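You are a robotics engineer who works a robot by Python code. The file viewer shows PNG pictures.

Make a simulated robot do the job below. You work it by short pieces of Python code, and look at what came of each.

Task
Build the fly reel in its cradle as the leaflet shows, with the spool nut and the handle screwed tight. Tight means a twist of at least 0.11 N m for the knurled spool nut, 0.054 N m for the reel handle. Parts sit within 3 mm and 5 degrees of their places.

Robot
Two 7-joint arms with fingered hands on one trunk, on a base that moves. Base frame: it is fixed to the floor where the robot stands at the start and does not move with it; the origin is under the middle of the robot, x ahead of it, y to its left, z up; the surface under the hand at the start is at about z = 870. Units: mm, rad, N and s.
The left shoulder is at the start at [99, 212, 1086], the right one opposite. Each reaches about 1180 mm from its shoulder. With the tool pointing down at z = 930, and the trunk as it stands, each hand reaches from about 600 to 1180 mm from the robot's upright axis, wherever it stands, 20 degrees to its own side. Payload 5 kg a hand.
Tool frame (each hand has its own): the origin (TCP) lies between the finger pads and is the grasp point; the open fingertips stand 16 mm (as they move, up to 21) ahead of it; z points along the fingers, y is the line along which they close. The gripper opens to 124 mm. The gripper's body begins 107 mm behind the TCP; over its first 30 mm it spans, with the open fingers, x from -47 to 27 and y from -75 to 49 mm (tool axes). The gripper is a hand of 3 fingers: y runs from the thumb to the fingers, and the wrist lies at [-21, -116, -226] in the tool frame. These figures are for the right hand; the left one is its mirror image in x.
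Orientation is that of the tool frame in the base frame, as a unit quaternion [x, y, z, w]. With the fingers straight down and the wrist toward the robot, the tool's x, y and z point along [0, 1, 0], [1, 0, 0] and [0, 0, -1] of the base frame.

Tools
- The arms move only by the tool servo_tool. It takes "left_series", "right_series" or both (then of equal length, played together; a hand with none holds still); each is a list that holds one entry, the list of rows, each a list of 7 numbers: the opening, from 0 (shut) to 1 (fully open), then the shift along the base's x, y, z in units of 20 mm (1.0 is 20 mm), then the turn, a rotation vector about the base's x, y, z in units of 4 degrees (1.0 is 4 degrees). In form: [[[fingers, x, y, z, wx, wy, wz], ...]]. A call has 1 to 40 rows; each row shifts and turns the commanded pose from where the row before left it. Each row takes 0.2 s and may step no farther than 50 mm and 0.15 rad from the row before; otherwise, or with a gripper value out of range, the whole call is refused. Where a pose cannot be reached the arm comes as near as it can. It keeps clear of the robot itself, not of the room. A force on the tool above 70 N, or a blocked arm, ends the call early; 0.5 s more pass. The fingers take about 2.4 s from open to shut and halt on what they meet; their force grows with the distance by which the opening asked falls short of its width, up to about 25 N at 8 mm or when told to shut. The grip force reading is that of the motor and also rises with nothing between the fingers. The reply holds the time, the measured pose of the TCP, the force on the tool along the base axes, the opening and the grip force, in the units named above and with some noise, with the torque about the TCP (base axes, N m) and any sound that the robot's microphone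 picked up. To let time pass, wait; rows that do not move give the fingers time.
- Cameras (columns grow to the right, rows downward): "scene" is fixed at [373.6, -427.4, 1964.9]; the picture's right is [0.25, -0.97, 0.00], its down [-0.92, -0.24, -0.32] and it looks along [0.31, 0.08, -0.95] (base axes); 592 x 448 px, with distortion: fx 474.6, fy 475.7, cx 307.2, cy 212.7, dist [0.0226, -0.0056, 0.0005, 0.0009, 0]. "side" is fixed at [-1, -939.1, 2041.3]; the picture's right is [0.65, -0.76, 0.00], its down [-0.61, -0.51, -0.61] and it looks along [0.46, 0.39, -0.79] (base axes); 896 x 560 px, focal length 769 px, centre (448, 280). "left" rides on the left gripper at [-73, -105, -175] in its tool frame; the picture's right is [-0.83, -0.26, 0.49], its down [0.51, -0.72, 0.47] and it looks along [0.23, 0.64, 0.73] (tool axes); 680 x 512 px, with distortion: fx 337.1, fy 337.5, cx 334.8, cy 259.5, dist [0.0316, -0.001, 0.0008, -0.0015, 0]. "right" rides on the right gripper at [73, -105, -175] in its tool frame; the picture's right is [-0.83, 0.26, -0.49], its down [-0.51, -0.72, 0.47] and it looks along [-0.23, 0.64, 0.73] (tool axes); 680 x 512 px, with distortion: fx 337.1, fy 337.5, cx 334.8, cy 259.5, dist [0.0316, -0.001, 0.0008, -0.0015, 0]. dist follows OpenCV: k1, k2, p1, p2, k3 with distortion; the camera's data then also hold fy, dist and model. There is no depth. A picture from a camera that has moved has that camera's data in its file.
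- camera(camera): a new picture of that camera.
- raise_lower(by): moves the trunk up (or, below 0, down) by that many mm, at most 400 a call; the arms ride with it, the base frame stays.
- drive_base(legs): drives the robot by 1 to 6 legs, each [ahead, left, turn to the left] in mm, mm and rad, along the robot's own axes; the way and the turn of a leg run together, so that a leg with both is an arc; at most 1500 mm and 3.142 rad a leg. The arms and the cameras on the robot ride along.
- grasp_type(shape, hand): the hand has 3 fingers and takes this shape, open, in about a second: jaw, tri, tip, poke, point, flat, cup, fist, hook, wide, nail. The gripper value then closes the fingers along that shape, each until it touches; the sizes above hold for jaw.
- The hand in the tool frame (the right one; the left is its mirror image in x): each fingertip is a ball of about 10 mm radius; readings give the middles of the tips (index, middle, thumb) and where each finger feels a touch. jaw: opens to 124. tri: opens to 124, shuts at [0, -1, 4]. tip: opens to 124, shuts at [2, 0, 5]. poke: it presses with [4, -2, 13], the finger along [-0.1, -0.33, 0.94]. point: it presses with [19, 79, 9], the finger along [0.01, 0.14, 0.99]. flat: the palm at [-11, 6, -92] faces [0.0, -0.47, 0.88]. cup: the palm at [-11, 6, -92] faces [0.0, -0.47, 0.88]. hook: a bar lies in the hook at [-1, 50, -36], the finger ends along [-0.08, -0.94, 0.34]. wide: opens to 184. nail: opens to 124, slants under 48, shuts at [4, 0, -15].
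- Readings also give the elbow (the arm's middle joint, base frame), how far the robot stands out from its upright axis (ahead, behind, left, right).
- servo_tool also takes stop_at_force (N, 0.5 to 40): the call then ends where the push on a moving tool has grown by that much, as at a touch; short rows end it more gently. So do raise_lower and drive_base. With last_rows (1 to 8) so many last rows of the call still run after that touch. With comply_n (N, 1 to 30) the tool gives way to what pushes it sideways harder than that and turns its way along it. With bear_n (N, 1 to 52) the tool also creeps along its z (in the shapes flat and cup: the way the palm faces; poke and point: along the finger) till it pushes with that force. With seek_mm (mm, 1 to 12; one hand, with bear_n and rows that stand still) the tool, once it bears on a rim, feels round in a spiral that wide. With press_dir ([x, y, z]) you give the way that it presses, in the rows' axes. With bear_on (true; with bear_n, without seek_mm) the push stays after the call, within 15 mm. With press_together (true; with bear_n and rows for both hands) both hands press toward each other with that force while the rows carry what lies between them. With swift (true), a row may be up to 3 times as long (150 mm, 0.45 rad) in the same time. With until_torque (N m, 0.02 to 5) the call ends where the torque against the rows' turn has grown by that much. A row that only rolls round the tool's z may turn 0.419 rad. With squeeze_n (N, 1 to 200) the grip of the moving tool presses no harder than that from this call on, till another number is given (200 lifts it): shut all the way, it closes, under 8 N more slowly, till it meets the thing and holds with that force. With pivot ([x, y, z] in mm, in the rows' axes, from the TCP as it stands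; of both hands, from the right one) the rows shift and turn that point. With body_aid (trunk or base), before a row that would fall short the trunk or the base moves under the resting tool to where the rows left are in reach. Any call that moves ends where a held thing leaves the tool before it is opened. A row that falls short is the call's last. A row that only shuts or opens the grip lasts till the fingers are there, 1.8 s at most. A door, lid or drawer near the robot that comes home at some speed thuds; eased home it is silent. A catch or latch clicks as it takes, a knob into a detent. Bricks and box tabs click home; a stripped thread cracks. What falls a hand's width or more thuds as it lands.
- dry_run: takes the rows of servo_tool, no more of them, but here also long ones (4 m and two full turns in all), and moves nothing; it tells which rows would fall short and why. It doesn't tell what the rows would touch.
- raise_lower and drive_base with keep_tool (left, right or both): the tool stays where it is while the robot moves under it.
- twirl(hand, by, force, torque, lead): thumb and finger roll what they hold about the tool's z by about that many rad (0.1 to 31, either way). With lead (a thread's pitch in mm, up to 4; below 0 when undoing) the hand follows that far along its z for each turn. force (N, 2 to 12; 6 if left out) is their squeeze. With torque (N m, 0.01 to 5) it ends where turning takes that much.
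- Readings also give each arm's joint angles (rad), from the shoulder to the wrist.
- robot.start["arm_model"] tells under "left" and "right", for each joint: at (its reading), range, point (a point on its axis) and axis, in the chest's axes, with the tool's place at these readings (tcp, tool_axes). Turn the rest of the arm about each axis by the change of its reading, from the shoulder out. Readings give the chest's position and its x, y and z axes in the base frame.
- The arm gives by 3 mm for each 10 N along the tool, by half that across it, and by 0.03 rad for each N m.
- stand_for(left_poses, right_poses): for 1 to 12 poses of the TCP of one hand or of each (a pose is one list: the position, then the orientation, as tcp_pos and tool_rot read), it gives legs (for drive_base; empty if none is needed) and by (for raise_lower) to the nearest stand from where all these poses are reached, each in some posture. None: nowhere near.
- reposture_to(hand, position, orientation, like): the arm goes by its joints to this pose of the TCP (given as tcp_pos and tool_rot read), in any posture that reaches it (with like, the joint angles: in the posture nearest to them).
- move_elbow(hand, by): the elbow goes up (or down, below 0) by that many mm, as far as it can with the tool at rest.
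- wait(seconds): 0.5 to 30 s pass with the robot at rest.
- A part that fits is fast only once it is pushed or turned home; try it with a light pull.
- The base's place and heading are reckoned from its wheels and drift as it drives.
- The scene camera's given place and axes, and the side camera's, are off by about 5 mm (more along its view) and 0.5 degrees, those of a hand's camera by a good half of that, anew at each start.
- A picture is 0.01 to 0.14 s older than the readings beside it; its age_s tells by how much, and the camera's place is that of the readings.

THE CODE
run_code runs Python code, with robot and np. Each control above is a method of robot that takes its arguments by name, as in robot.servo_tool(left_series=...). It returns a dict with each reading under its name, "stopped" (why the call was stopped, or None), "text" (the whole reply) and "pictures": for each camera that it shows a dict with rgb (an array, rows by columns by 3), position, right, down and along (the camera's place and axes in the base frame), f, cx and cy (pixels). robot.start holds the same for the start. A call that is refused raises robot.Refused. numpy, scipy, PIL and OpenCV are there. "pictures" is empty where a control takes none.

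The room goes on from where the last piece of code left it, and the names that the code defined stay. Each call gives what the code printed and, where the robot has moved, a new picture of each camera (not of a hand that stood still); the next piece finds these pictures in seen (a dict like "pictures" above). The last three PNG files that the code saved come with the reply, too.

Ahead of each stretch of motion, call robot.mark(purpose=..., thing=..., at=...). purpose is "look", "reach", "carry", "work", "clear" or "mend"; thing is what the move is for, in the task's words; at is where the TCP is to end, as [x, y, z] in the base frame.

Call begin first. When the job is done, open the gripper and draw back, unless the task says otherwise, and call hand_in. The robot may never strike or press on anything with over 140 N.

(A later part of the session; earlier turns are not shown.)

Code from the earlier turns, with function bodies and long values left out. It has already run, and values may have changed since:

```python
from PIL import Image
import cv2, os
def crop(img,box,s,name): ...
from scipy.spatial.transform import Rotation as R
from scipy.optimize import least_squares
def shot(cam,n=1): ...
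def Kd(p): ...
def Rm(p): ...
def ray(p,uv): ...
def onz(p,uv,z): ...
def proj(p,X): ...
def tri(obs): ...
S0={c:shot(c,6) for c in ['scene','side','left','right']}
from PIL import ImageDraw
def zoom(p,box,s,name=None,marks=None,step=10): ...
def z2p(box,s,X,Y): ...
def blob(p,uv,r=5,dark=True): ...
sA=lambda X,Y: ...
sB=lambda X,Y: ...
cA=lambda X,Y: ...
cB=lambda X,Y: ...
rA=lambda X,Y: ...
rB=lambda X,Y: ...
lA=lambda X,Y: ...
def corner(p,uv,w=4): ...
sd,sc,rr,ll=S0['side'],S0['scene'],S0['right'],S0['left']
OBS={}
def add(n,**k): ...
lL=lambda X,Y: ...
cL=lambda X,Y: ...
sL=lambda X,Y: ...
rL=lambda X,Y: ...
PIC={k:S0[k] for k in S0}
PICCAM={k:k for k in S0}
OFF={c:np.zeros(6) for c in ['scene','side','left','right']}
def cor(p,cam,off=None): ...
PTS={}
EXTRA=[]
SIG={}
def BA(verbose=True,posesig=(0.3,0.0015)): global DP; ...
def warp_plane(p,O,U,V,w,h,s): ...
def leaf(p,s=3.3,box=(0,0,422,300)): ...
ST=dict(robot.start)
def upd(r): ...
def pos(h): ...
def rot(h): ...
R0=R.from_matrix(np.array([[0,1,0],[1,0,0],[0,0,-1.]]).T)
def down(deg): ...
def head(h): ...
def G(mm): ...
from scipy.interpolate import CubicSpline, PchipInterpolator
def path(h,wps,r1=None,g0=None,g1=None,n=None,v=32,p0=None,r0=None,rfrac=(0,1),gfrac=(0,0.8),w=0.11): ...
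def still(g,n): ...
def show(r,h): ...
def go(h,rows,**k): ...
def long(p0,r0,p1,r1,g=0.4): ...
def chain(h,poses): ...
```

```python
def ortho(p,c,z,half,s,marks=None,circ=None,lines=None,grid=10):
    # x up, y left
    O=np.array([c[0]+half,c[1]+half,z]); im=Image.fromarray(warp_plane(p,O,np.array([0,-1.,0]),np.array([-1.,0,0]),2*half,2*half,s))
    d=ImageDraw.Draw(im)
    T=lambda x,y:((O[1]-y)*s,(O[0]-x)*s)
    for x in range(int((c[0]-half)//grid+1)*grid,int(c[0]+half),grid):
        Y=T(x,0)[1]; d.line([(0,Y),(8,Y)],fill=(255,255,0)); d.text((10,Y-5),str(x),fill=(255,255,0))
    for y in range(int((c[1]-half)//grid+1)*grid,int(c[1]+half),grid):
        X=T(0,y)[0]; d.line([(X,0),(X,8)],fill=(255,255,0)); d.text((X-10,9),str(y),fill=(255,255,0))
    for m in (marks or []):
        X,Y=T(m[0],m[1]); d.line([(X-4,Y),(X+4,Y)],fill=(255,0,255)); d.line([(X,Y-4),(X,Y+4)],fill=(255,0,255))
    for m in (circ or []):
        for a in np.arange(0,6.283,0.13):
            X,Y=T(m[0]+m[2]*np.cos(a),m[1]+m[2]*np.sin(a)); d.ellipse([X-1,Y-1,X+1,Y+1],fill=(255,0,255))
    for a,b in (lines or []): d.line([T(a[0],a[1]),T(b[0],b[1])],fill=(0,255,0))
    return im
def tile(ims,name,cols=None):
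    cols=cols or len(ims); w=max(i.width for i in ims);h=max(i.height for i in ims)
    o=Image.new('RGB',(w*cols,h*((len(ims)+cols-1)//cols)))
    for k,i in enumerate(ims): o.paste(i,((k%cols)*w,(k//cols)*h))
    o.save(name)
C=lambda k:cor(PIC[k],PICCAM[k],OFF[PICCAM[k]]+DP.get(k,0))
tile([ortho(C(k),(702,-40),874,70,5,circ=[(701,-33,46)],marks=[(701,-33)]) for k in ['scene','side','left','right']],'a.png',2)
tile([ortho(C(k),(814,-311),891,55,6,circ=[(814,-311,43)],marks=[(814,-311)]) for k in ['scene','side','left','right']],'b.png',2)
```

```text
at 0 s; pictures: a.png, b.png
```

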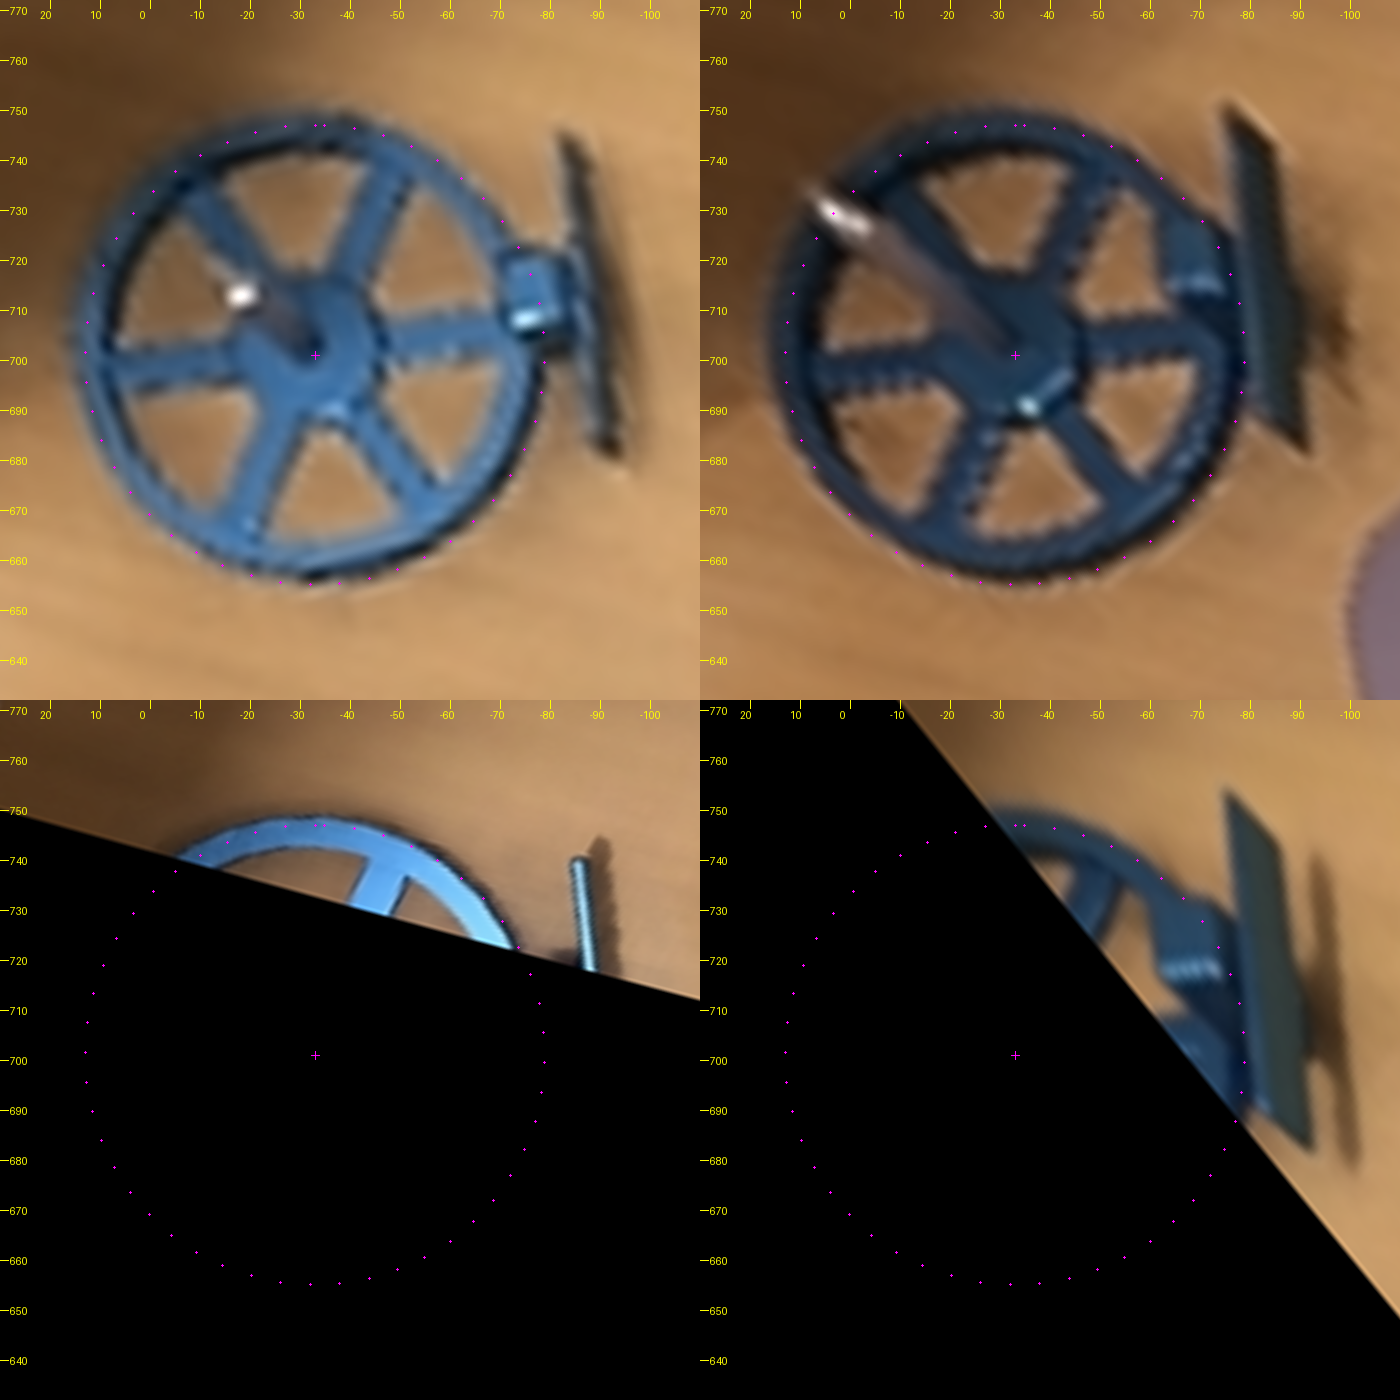

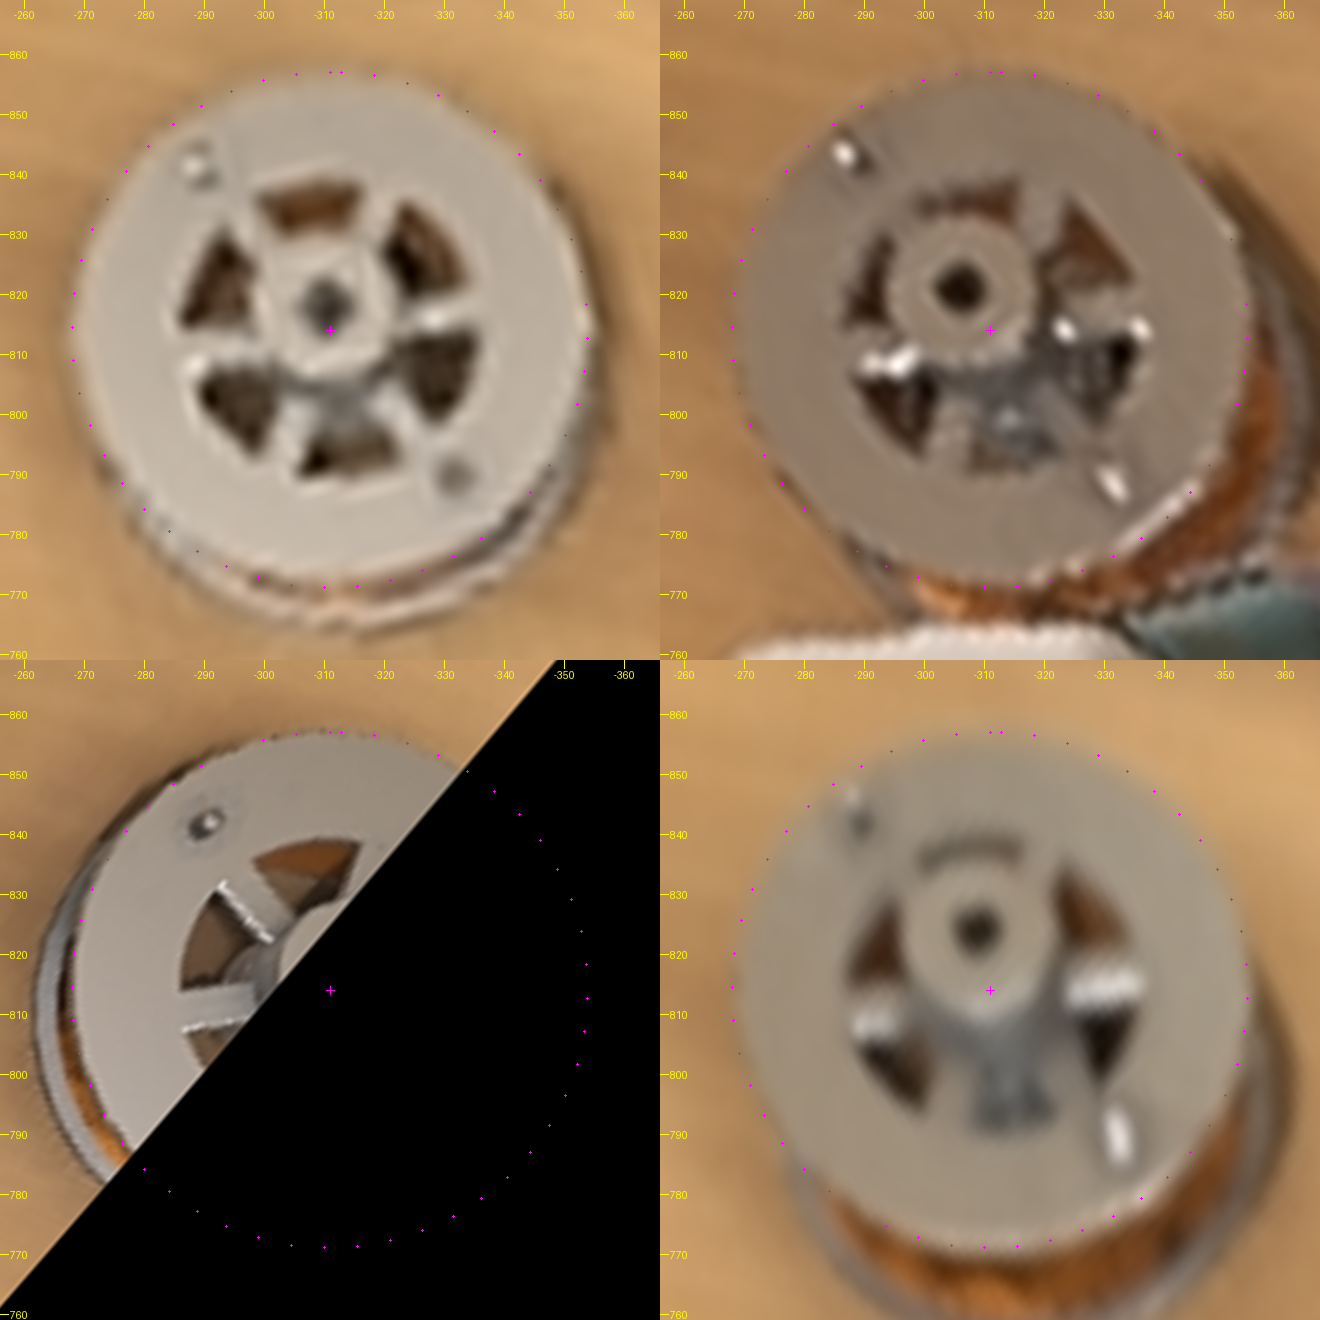

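```python
robot.mark(purpose='reach',thing='reel frame',at=[702,-31,906])
r=upd(robot.grasp_type(shape='tri',hand='left')); show(r,'left')
r=go('left',path('left',[[725,-36,1030],[702,-31.5,962]],down(-82.5),1.0,G(40),gfrac=(0,0.85)))
def snap(name,cam,n=3):
    PIC[name]=shot(cam,n); PICCAM[name]=cam; return PIC[name]
snap('L1','left')
zoom(PIC['L1'],(200,200,480,512),4,'a.png')
```

```text
stopped: None | t 0.9
left [ 830.2  -61.9 1111.1] head -0.08 tilt [0. 0.] F [-0.3, -0.4, -0.3] M [-0.02, 0.03, -0.01] gap 122.2 gf 0.1 tips [[-12.1, 71.0, 4.4], [11.7, 70.7, 5.7], [0.5, -71.9, 2.0]]
stopped: None | t 5.0
left [702.3 -32.5 963.9] head -82.43 tilt [ 0.24 -0.1 ] F [0.2, -0.4, -0.2] M [-0.01, 0.02, -0.01] gap 41.7 gf 0.0 tips [[-11.7, 28.3, 4.3], [12.2, 29.0, 4.3], [0.0, -30.7, 3.4]]
  > left joints allow a turn about the tool's z of: [2.618, -3.665]
at 5 s; pictures: scene, left, side, a.png
```

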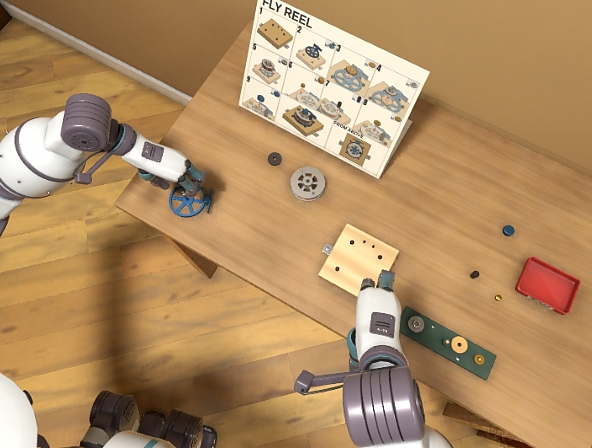

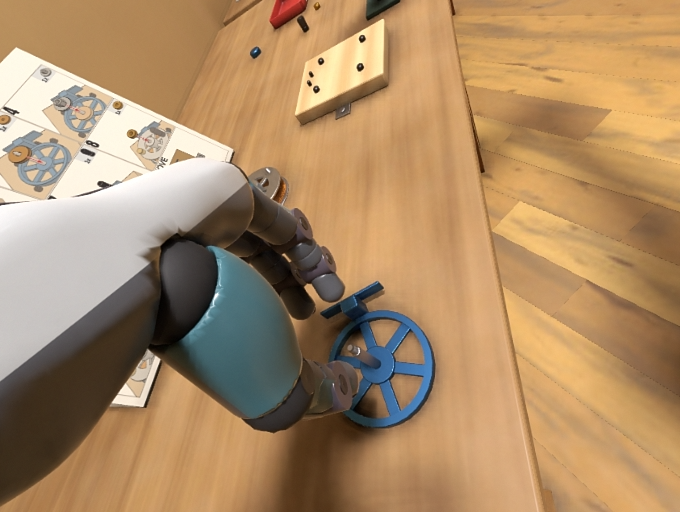

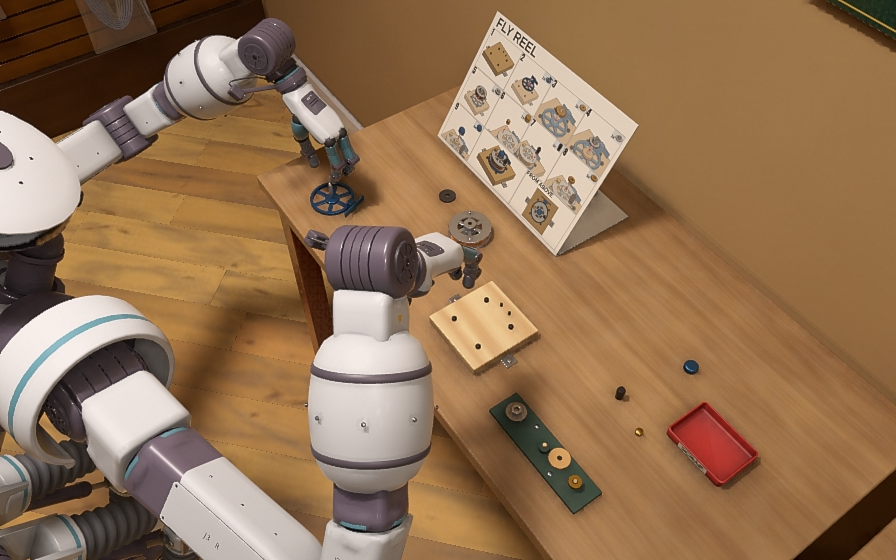

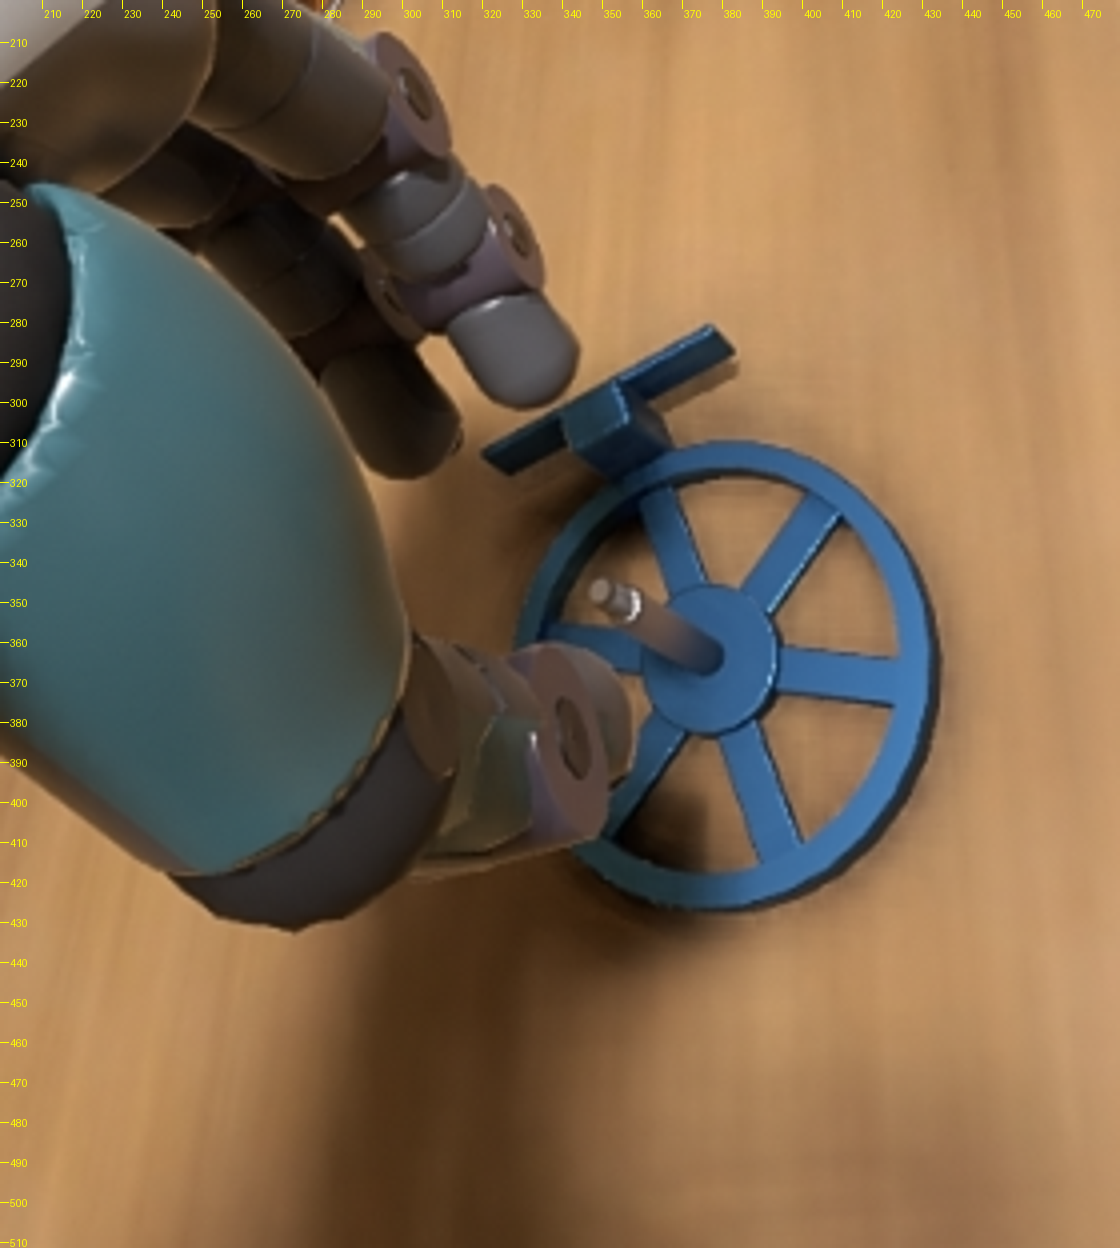

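```python
q=C('L1')
names=['pA','pB','pC','pD','s1','s2','cBL','cBR','cFL','cFR','cap','wt','htop','LTR','LBR','st2','ft1','ft2','spin']
for n in names: print(n,proj(q,PTS[n])[0])
zoom(PIC['L1'],(220,0,410,160),7,'a.png',marks=[proj(q,PTS[n]) for n in names])
tile([ortho(q,(702,-40),876,70,8,circ=[(702,-31.5,46)],marks=[(702,-31.5)])],'b.png')
Image.fromarray(leaf(q,5,(200,20,422,300))).save('c.png')
```

```text
pA [320.01  86.66]
pB [324.41  58.67]
pC [364.12  64.08]
pD [365.92  35.55]
s1 [312.93  80.98]
s2 [314.46  71.8 ]
cBL [298.26 113.  ]
cBR [308.62  60.2 ]
cFL [387.48  69.53]
cFR [387.7  15.3]
cap [257.97  50.82]
wt [319.64   3.46]
htop [302.59  15.47]
LTR [19.38 45.81]
LBR [236.75 147.74]
st2 [272.   169.18]
ft1 [325.64 310.86]
ft2 [383.94 273.5 ]
spin [357.71 330.54]
at 5 s; pictures: a.png, b.png, c.png
```

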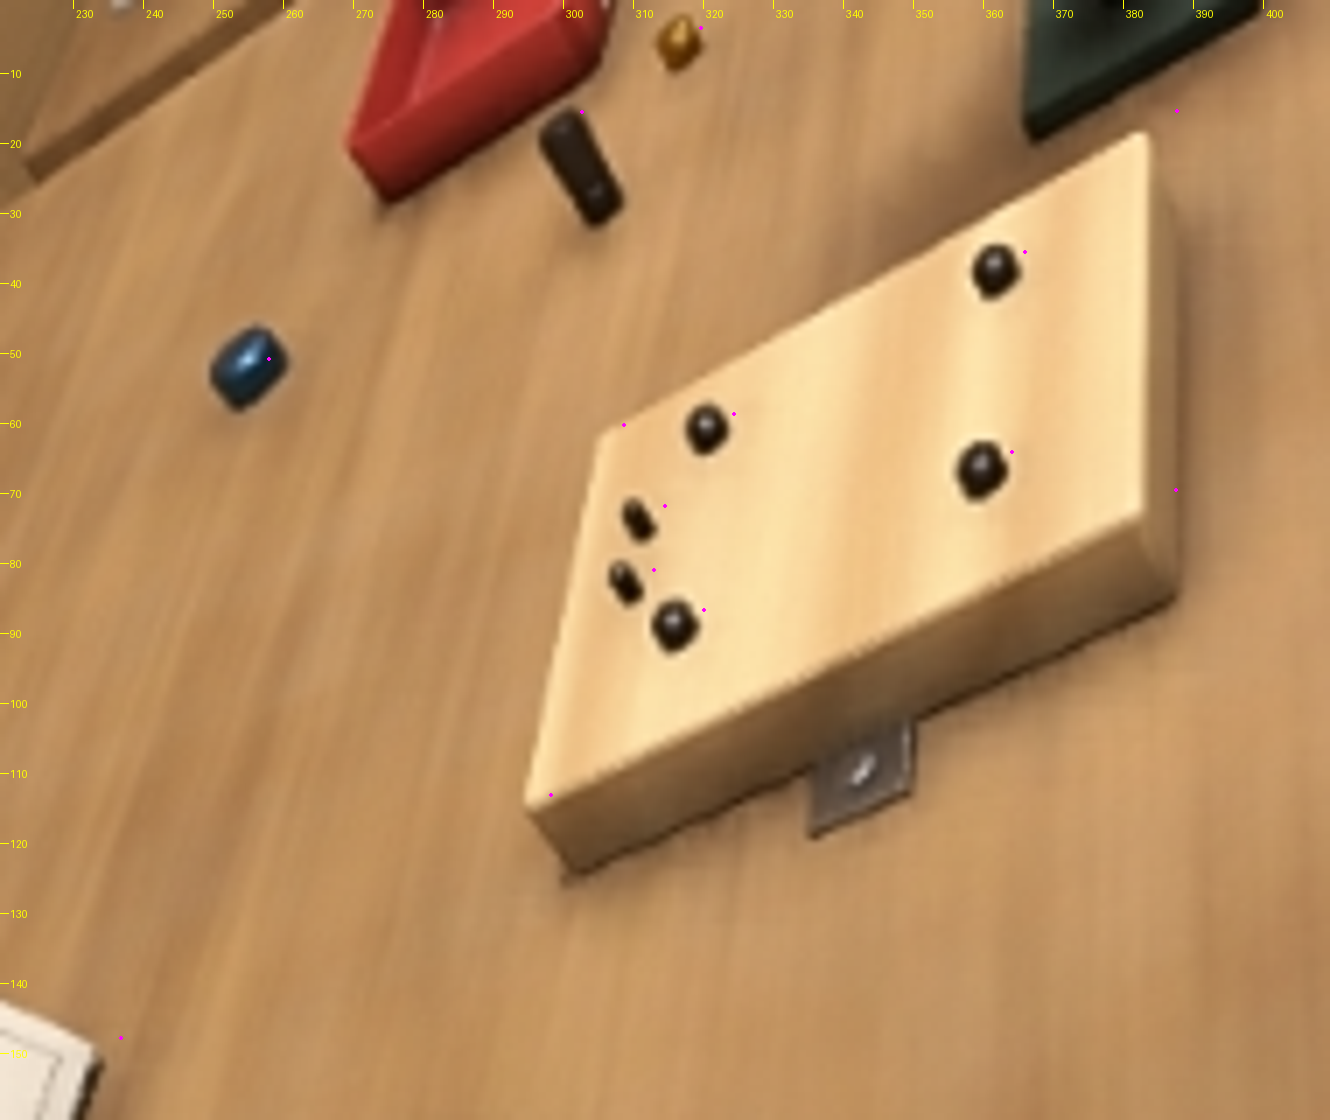

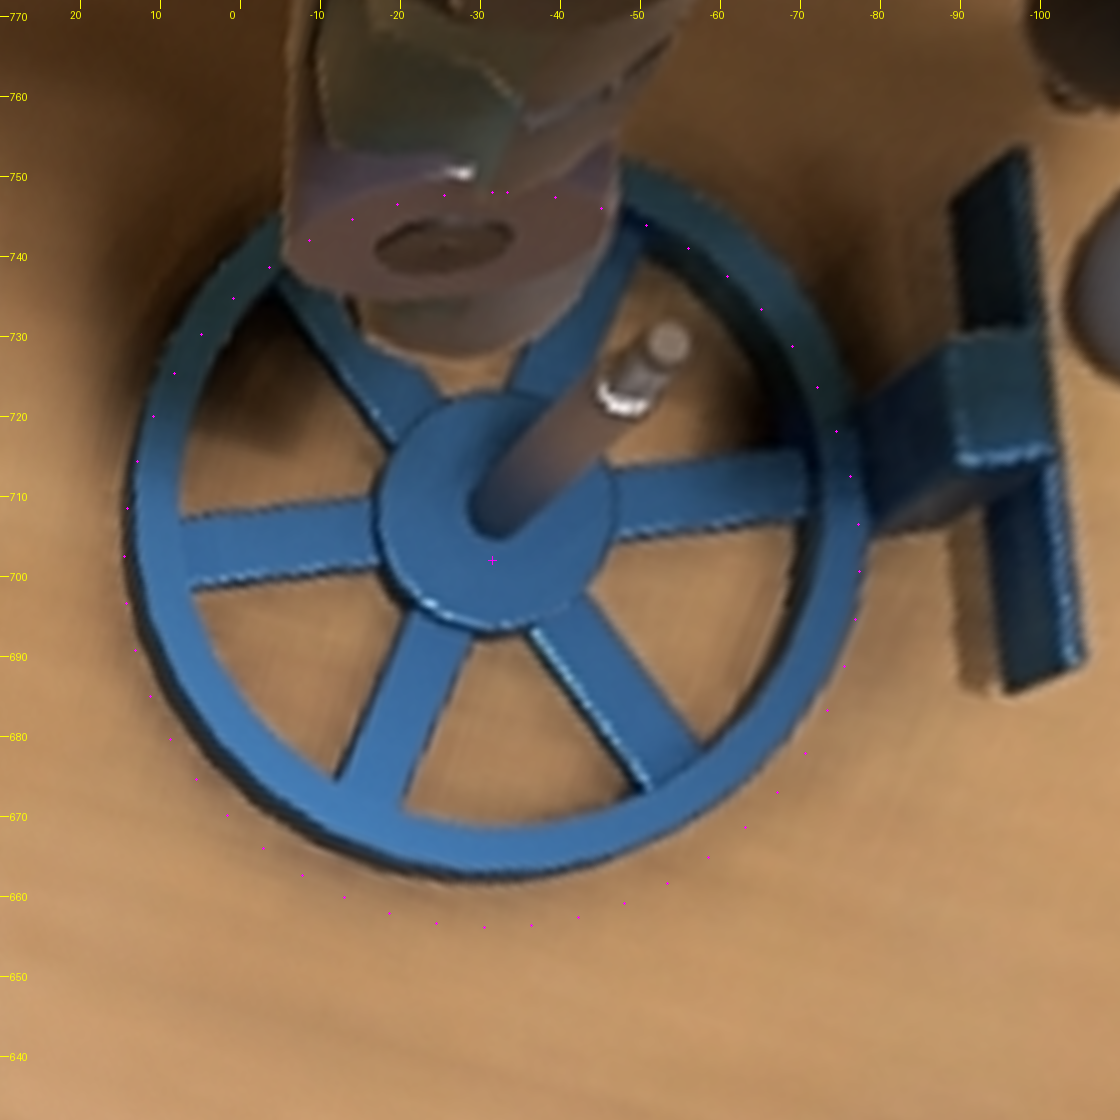

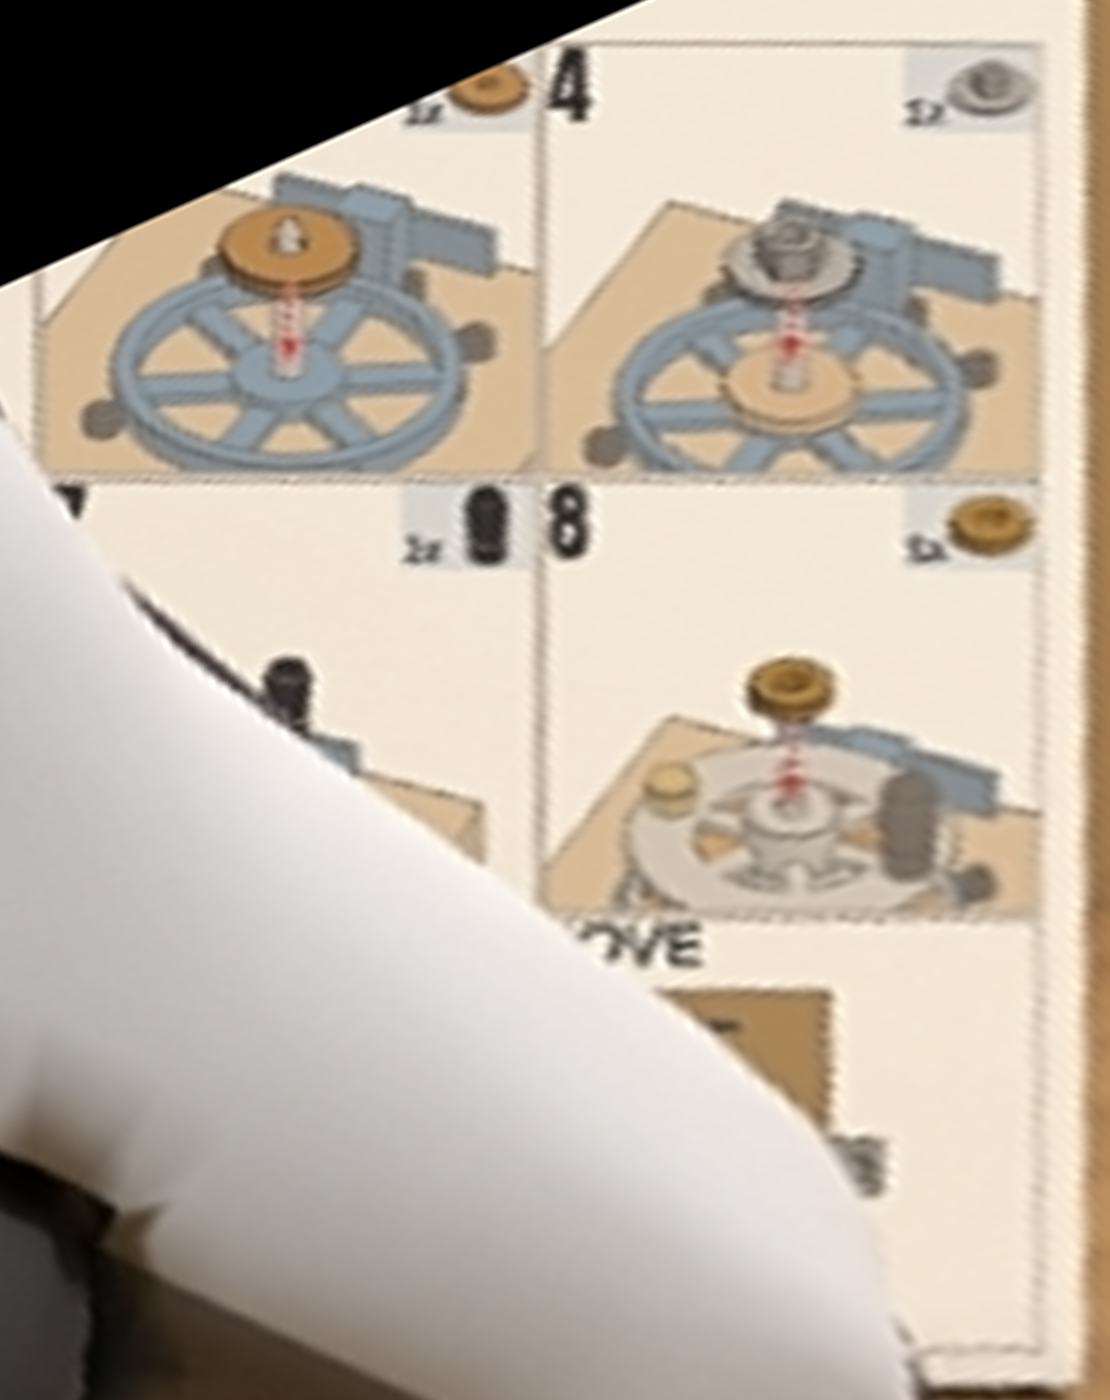

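```python
L1=PIC['L1']; zA=lambda X,Y:z2p((220,0),7,X,Y); zB=lambda X,Y:z2p((200,200),4,X,Y)
for n,xy,rad in [('pA',(675,626),6),('pB',(707,429),6),('pC',(982,470),6),('pD',(996,270),6),('s1',(625,583),4),('s2',(638,520),4)]:
    add(n,L1=blob(L1,zA(*xy),rad))
add('cBL',L1=zA(524,806)); add('cBR',L1=zA(600,436)); add('cFL',L1=zA(1143,509)); add('cFR',L1=zA(1148,128))
add('cap',L1=zA(249,367)); add('wt',L1=zA(679,42)); add('ft1',L1=zB(482,453)); add('ft2',L1=zB(712,325)); add('fhub',L1=zB(709,659)); add('spin',L1=zB(599,589))
for n in ['ft1','ft2','fhub','spin','cap','wt']: SIG[n]=0.7
add('LTR',L1=corner(L1,(16,47),3))
MOUNT={}
for h in ['left','right']:
    p=robot.start['pictures'][h]; Rt=R.from_quat(robot.start[h+'_tool_rot']).as_matrix(); t=np.array(robot.start[h+'_tcp_pos'])
    MOUNT[h]=(Rt.T@(p['position']-t),Rm(p)@Rt); print(h,MOUNT[h][0],MOUNT[h][1].round(4).tolist())
p=seen['left'];Rt=rot('left').as_matrix(); print(Rt.T@(p['position']-pos('left')),(Rm(p)@Rt).round(4).tolist())
p=L1; print(Rt.T@(p['position']-pos('left')),(Rm(p)@Rt).round(4).tolist())
BA(verbose=['pA','pB','pC','pD','fhub','spin','ft1','ft2','cBL'])
def toolcam(h,off=None):
    q=dict(PIC[h]); q['position']=MOUNT[h][0]; q['right'],q['down'],q['along']=MOUNT[h][1]
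    return cor(q,h,off)
def ballpts(q,c,r,n=40):
    c=np.array(c,float); v=c-q['position'];d=np.linalg.norm(v);v/=d
    a=np.cross(v,[1,0,0.3]);a/=np.linalg.norm(a);b=np.cross(v,a)
    t=np.linspace(0,2*np.pi,n,endpoint=False)
    return proj(q,c-v*r*r/d+np.sqrt(1-r*r/d/d)*r*(np.outer(np.cos(t),a)+np.outer(np.sin(t),b)))
tc=toolcam('left')
zoom(L1,(270,250,380,420),8,'a.png',marks=[ballpts(tc,c,10) for c in ST['left_fingertips']])
```

```text
left [ -74.45 -103.99 -176.1 ] [[-0.8307, -0.2619, 0.4913], [0.5064, -0.7222, 0.4712], [0.2314, 0.6402, 0.7325]]
right [  75.25 -104.31 -177.71] [[-0.8296, 0.2609, -0.4936], [-0.5076, -0.7205, 0.4723], [-0.2325, 0.6425, 0.7302]]
[ -71.8  -105.57 -174.92] [[-0.8308, -0.2605, 0.4918], [0.5058, -0.7222, 0.4718], [0.2322, 0.6407, 0.7318]]
[ -71.8  -105.57 -174.92] [[-0.8308, -0.2605, 0.4918], [0.5058, -0.7222, 0.4718], [0.2322, 0.6407, 0.7318]]
side rms 0.16 []
scene rms 0.26 [('spin', array([-0.5, -1.6]))]
right rms 0.17 []
L1 rms 0.28 [('pA', array([1.4, 0.7]))]
left rms 0.11 []
scene [ 1.47 -2.23 -9.66] [ 0.37 -0.04  0.12] +- [2.63 2.99 3.29] [0.16 0.14 0.13]
side [-1.29 -1.85  3.26] [0.18 0.36 0.29] +- [2.94 2.83 4.62] [0.11 0.11 0.15]
left [ 5.13 -0.73  3.6 ] [ 0.09  0.24 -0.  ] +- [1.52 1.47 1.92] [0.14 0.14 0.12]
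right [ 1.99 -1.49  2.35] [ 0.03  0.13 -0.14] +- [1.68 1.85 2.08] [0.14 0.13 0.13]
pA [ 692.02 -454.45  895.3 ] [1.34 1.67 2.77]
pB [ 673.2  -524.69  895.06] [1.45 1.85 2.79]
pC [ 621.55 -435.04  894.88] [1.32 1.62 2.76]
pD [ 602.46 -505.62  895.11] [1.46 1.82 2.77]
cBL [ 736.74 -432.19  891.06] [1.28 1.6  2.78]
spin [705.68 -36.3  920.18] [1.02 1.05 3.07]
fhub [705.62 -35.53 871.85] [1.03 1.02 3.28]
ft1 [742.04 -91.5  889.71] [0.87 0.92 2.89]
ft2 [681.16 -98.7  889.53] [0.94 1.06 2.85]
at 5 s; pictures: a.png
```

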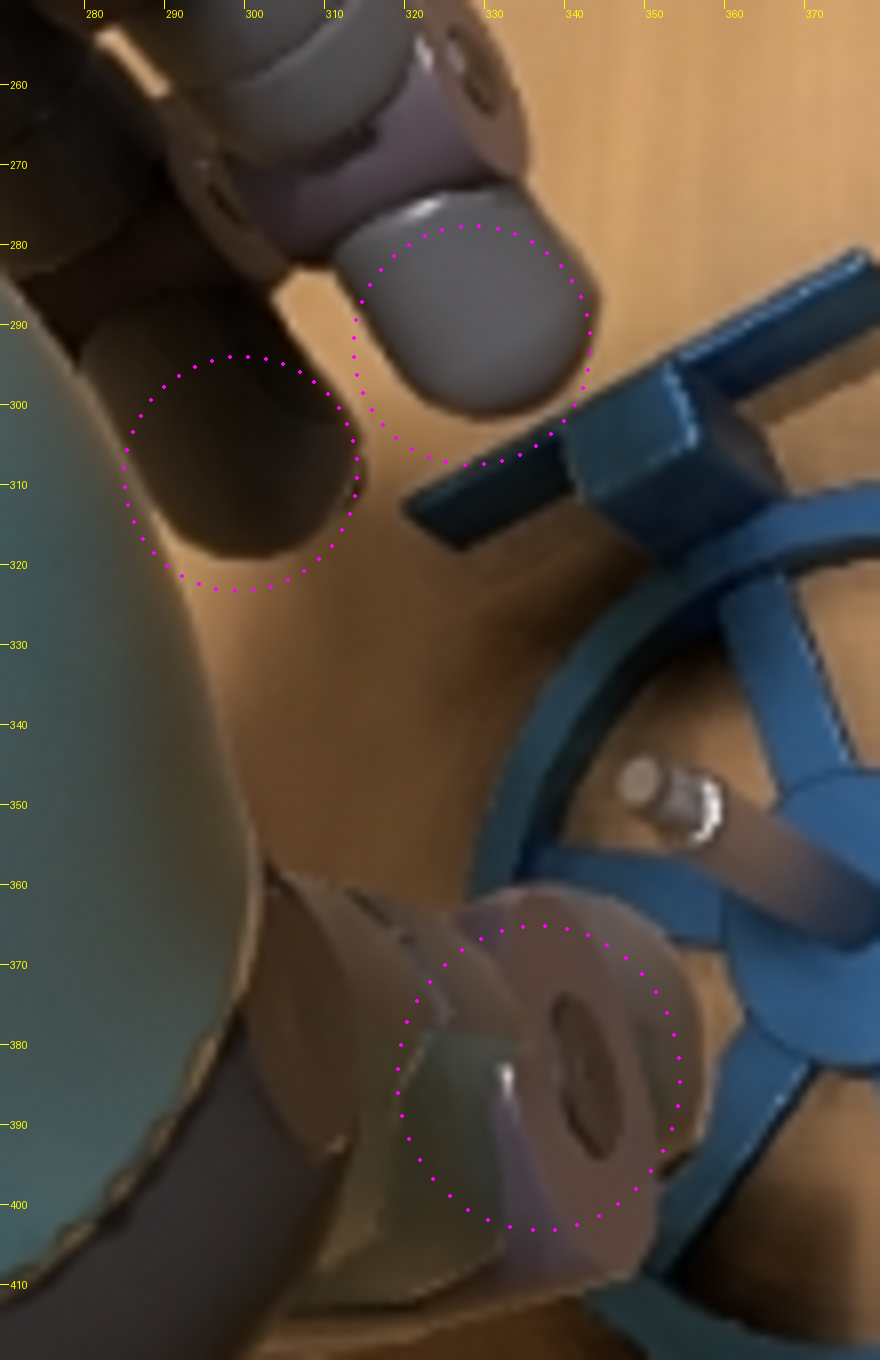

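```python
MH={'left':[],'right':[]}
def mount(h,p):
    Rt=rot(h).as_matrix(); m=Rt.T@(p['position']-pos(h)); MH[h].append((pos(h),head(h),m,Rm(p)@Rt)); return m
r=go('left',path('left',[[705,-35.5,935],[705.3,-35.6,906]],down(-82.5),G(40),G(30),n=6))
snap('L2','left'); print(mount('left',PIC['L2']))
MOUNT['left']=(np.array([-71.8,-105.57,-174.92]),MOUNT['left'][1])
tc=toolcam('left')
zoom(PIC['L2'],(270,240,460,430),6,'a.png',marks=[ballpts(tc,c,10) for c in ST['left_fingertips']]+[proj(C('L2'),PTS[n]) for n in ['spin','fhub','ft1','ft2']])
```

```text
stopped: None | t 6.7
left [703.6 -36.1 904.2] head -82.32 tilt [-0.47  0.2 ] F [-0.1, -0.9, 0.6] M [0.0, -0.01, -0.04] gap 29.5 gf 0.0 tips [[-11.7, 24.6, 5.1], [12.9, 24.1, 3.9], [0.0, -25.6, 4.1]]
  > left joints allow a turn about the tool's z of: [2.793, -3.142]
[ -71.95 -105.07 -174.78]
at 7 s; pictures: scene, left, side, a.png
```

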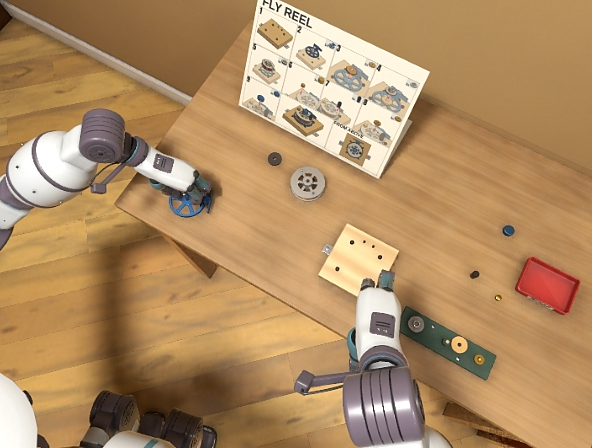

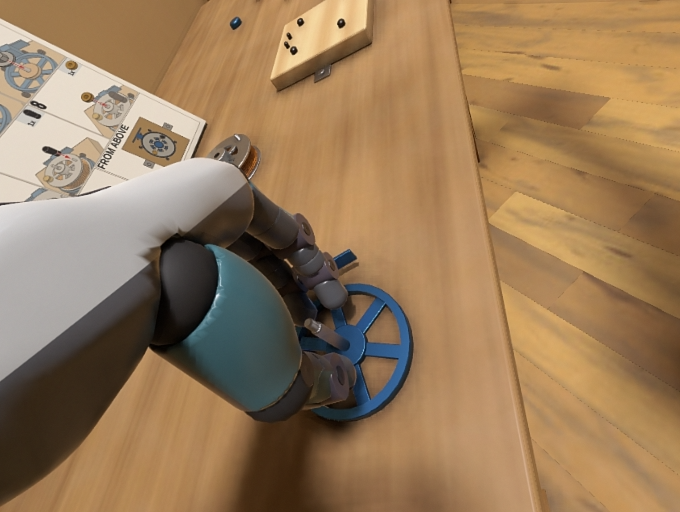

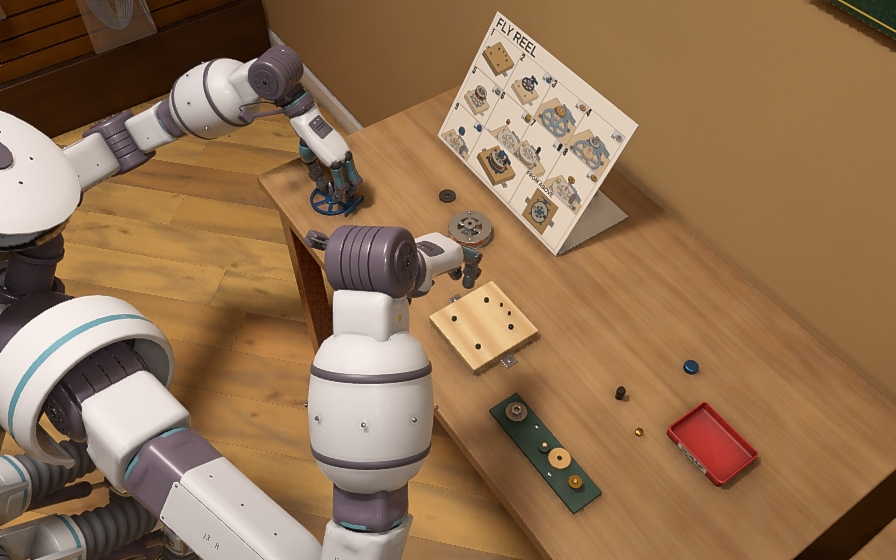

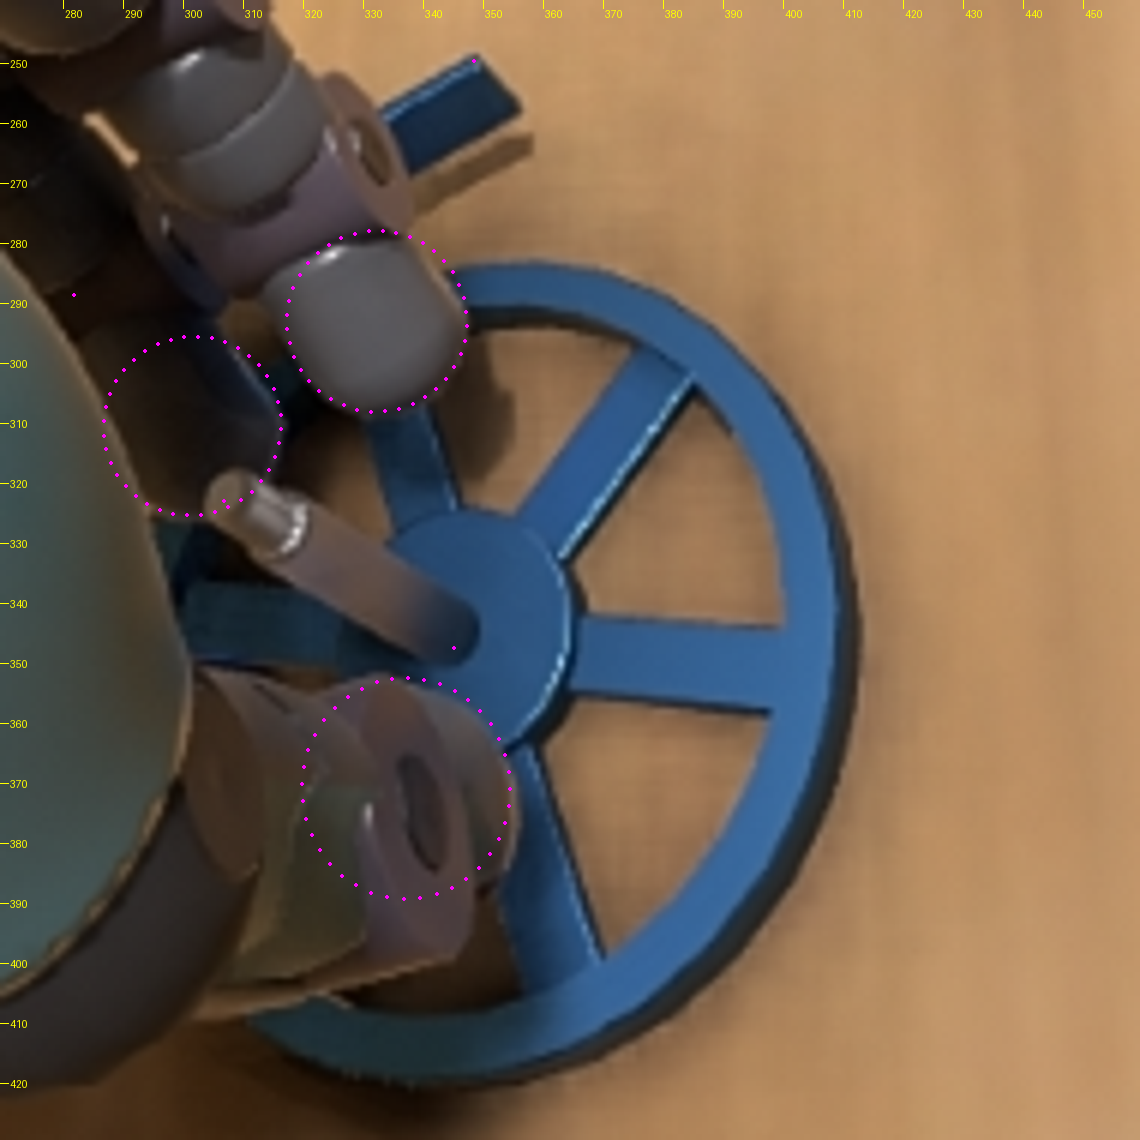

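```python
from scipy.ndimage import map_coordinates, gaussian_filter
def circ(c,r,a0=0,a1=360,n=None,Rt=None):
    n=n or max(6,int(abs(a1-a0)/6)); a=np.radians(np.linspace(a0,a1,n,endpoint=abs(a1-a0)<360))
    P_=np.c_[r*np.cos(a),r*np.sin(a),0*a]; T=np.c_[-np.sin(a),np.cos(a),0*a]
    if Rt is not None: P_=Rt.apply(P_);T=Rt.apply(T)
    return P_+np.array(c),T
def seg(a,b,n=8):
    a=np.array(a,float);b=np.array(b,float);t=np.linspace(0,1,n)[:,None]; d=(b-a)/np.linalg.norm(b-a)
    return a+t*(b-a),np.tile(d,(n,1))
def cat(L): return np.vstack([l[0] for l in L]),np.vstack([l[1] for l in L])
def edges(q,P_,T,w,thr=4,chan=None):
    uv=proj(q,P_);t=proj(q,P_+0.2*T)-uv;t/=np.linalg.norm(t,axis=1)[:,None];nn=np.c_[-t[:,1],t[:,0]]
    s=np.arange(-w-1,w+1.01,0.2); img=q['rgb'].astype(float)
    if chan is not None: img=(img@np.array(chan,float))[...,None]
    prof=0
    for k in(-0.7,0,0.7):
        U=uv[:,None,:]+s[None,:,None]*nn[:,None,:]+k*t[:,None,:]
        prof=prof+np.stack([map_coordinates(img[...,c],[U[...,1],U[...,0]],order=1,mode='nearest') for c in range(img.shape[2])],-1)/3
    from scipy.ndimage import gaussian_filter1d
    g=np.linalg.norm(gaussian_filter1d(prof,2.5,axis=1,order=1),axis=2)/0.2
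    gg=g*np.exp(-0.5*(s/(w*1.0))**2); gg[:,:5]=0;gg[:,-5:]=0
    i=gg.argmax(1)
    for it in range(6):
        k=np.arange(len(i)); i=np.clip(i,1,len(s)-2); i=i+np.where(g[k,i+1]>g[k,i],1,np.where(g[k,i-1]>g[k,i],-1,0))
    i=np.clip(i,1,len(s)-2);k=np.arange(len(i))
    den=g[k,i-1]-2*g[k,i]+g[k,i+1]; d=np.where(den<-1e-6,0.5*(g[k,i-1]-g[k,i+1])/np.minimum(den,-1e-6),0)
    ok=(g[k,i]>thr)&(np.abs(s[i])<w+0.3)&(uv[:,0]>2)&(uv[:,1]>2)&(uv[:,0]<img.shape[1]-3)&(uv[:,1]<img.shape[0]-3)
    return uv+(s[i]+0.2*np.clip(d,-1,1))[:,None]*nn,nn,ok
def efit(models,x0,sig,ws=(3,2,1.2,1.2),thr=4,chan=None,fs=0.3):
    # models: list of (camera, fn(x)->(P,T))
    x=np.array(x0,float);x0=x.copy();sig=np.array(sig,float)
    for w in ws:
        E=[edges(q,*fn(x),w,thr,chan) for q,fn in models]
        def f(y): return np.concatenate([((proj(q,fn(y)[0])-e)*n).sum(1)[ok] for (q,fn),(e,n,ok) in zip(models,E)]+[(y-x0)/sig*fs])
        s=least_squares(f,x,loss='cauchy',f_scale=fs); x=s.x
    r=f(x)[:-len(x)]; sg=np.sqrt(np.diag(np.linalg.pinv(s.jac.T@s.jac)))*fs
    print('fit',x,'+-',sg,'n',len(r),'med|r| %.2f'%np.median(np.abs(r)))
    return x
def frame_model(x,arcs=((0,360),),spokes=range(6),Ro=45.5,Ri=40,dzs=-2,w=4.5):
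    c=np.array(x[:3]);Rt=R.from_euler('xy',x[4:6],degrees=True)*R.from_euler('z',x[3],degrees=True)
    L=[]
    for a in arcs: L+= [circ(c,Ro,*a,Rt=Rt),circ(c,Ri,*a,Rt=Rt)]
    for k in spokes:
        Q=Rt*R.from_euler('z',60*k,degrees=True)
        for sgn in(-1,1): L.append(seg(c+Q.apply([18,sgn*w,dzs]),c+Q.apply([36,sgn*w,dzs])))
    return cat(L)
fm=lambda arcs,sp:(lambda x:frame_model(list(x[:4])+[0,0],arcs,sp,x[4],x[5],x[6],x[7]))
m1=fm([(-250,-15),(15,40)],[0,3,4,5]);m2=fm([(-210,-20)],[3,4,5])
x=efit([(C('L1'),m1),(C('L2'),m2)],[705.3,-35.5,874,-82.5,45.5,40,-2,4.5],[5,5,5,5,3,3,3,2],ws=(3,2,1.5,1,1))
tile([zoom(PIC['L1'],(310,290,450,440),6,marks=[proj(C('L1'),m1(x)[0])]),zoom(PIC['L2'],(290,275,430,425),6,marks=[proj(C('L2'),m2(x)[0])])],'a.png')
```

```text
fit [702.72 -33.31 881.7  -83.26  44.75  39.19  -4.86   4.49] +- [0.24 0.26 0.61 0.11 0.12 0.11 0.15 0.04] n 257 med|r| 0.23
at 7 s; pictures: a.png
```

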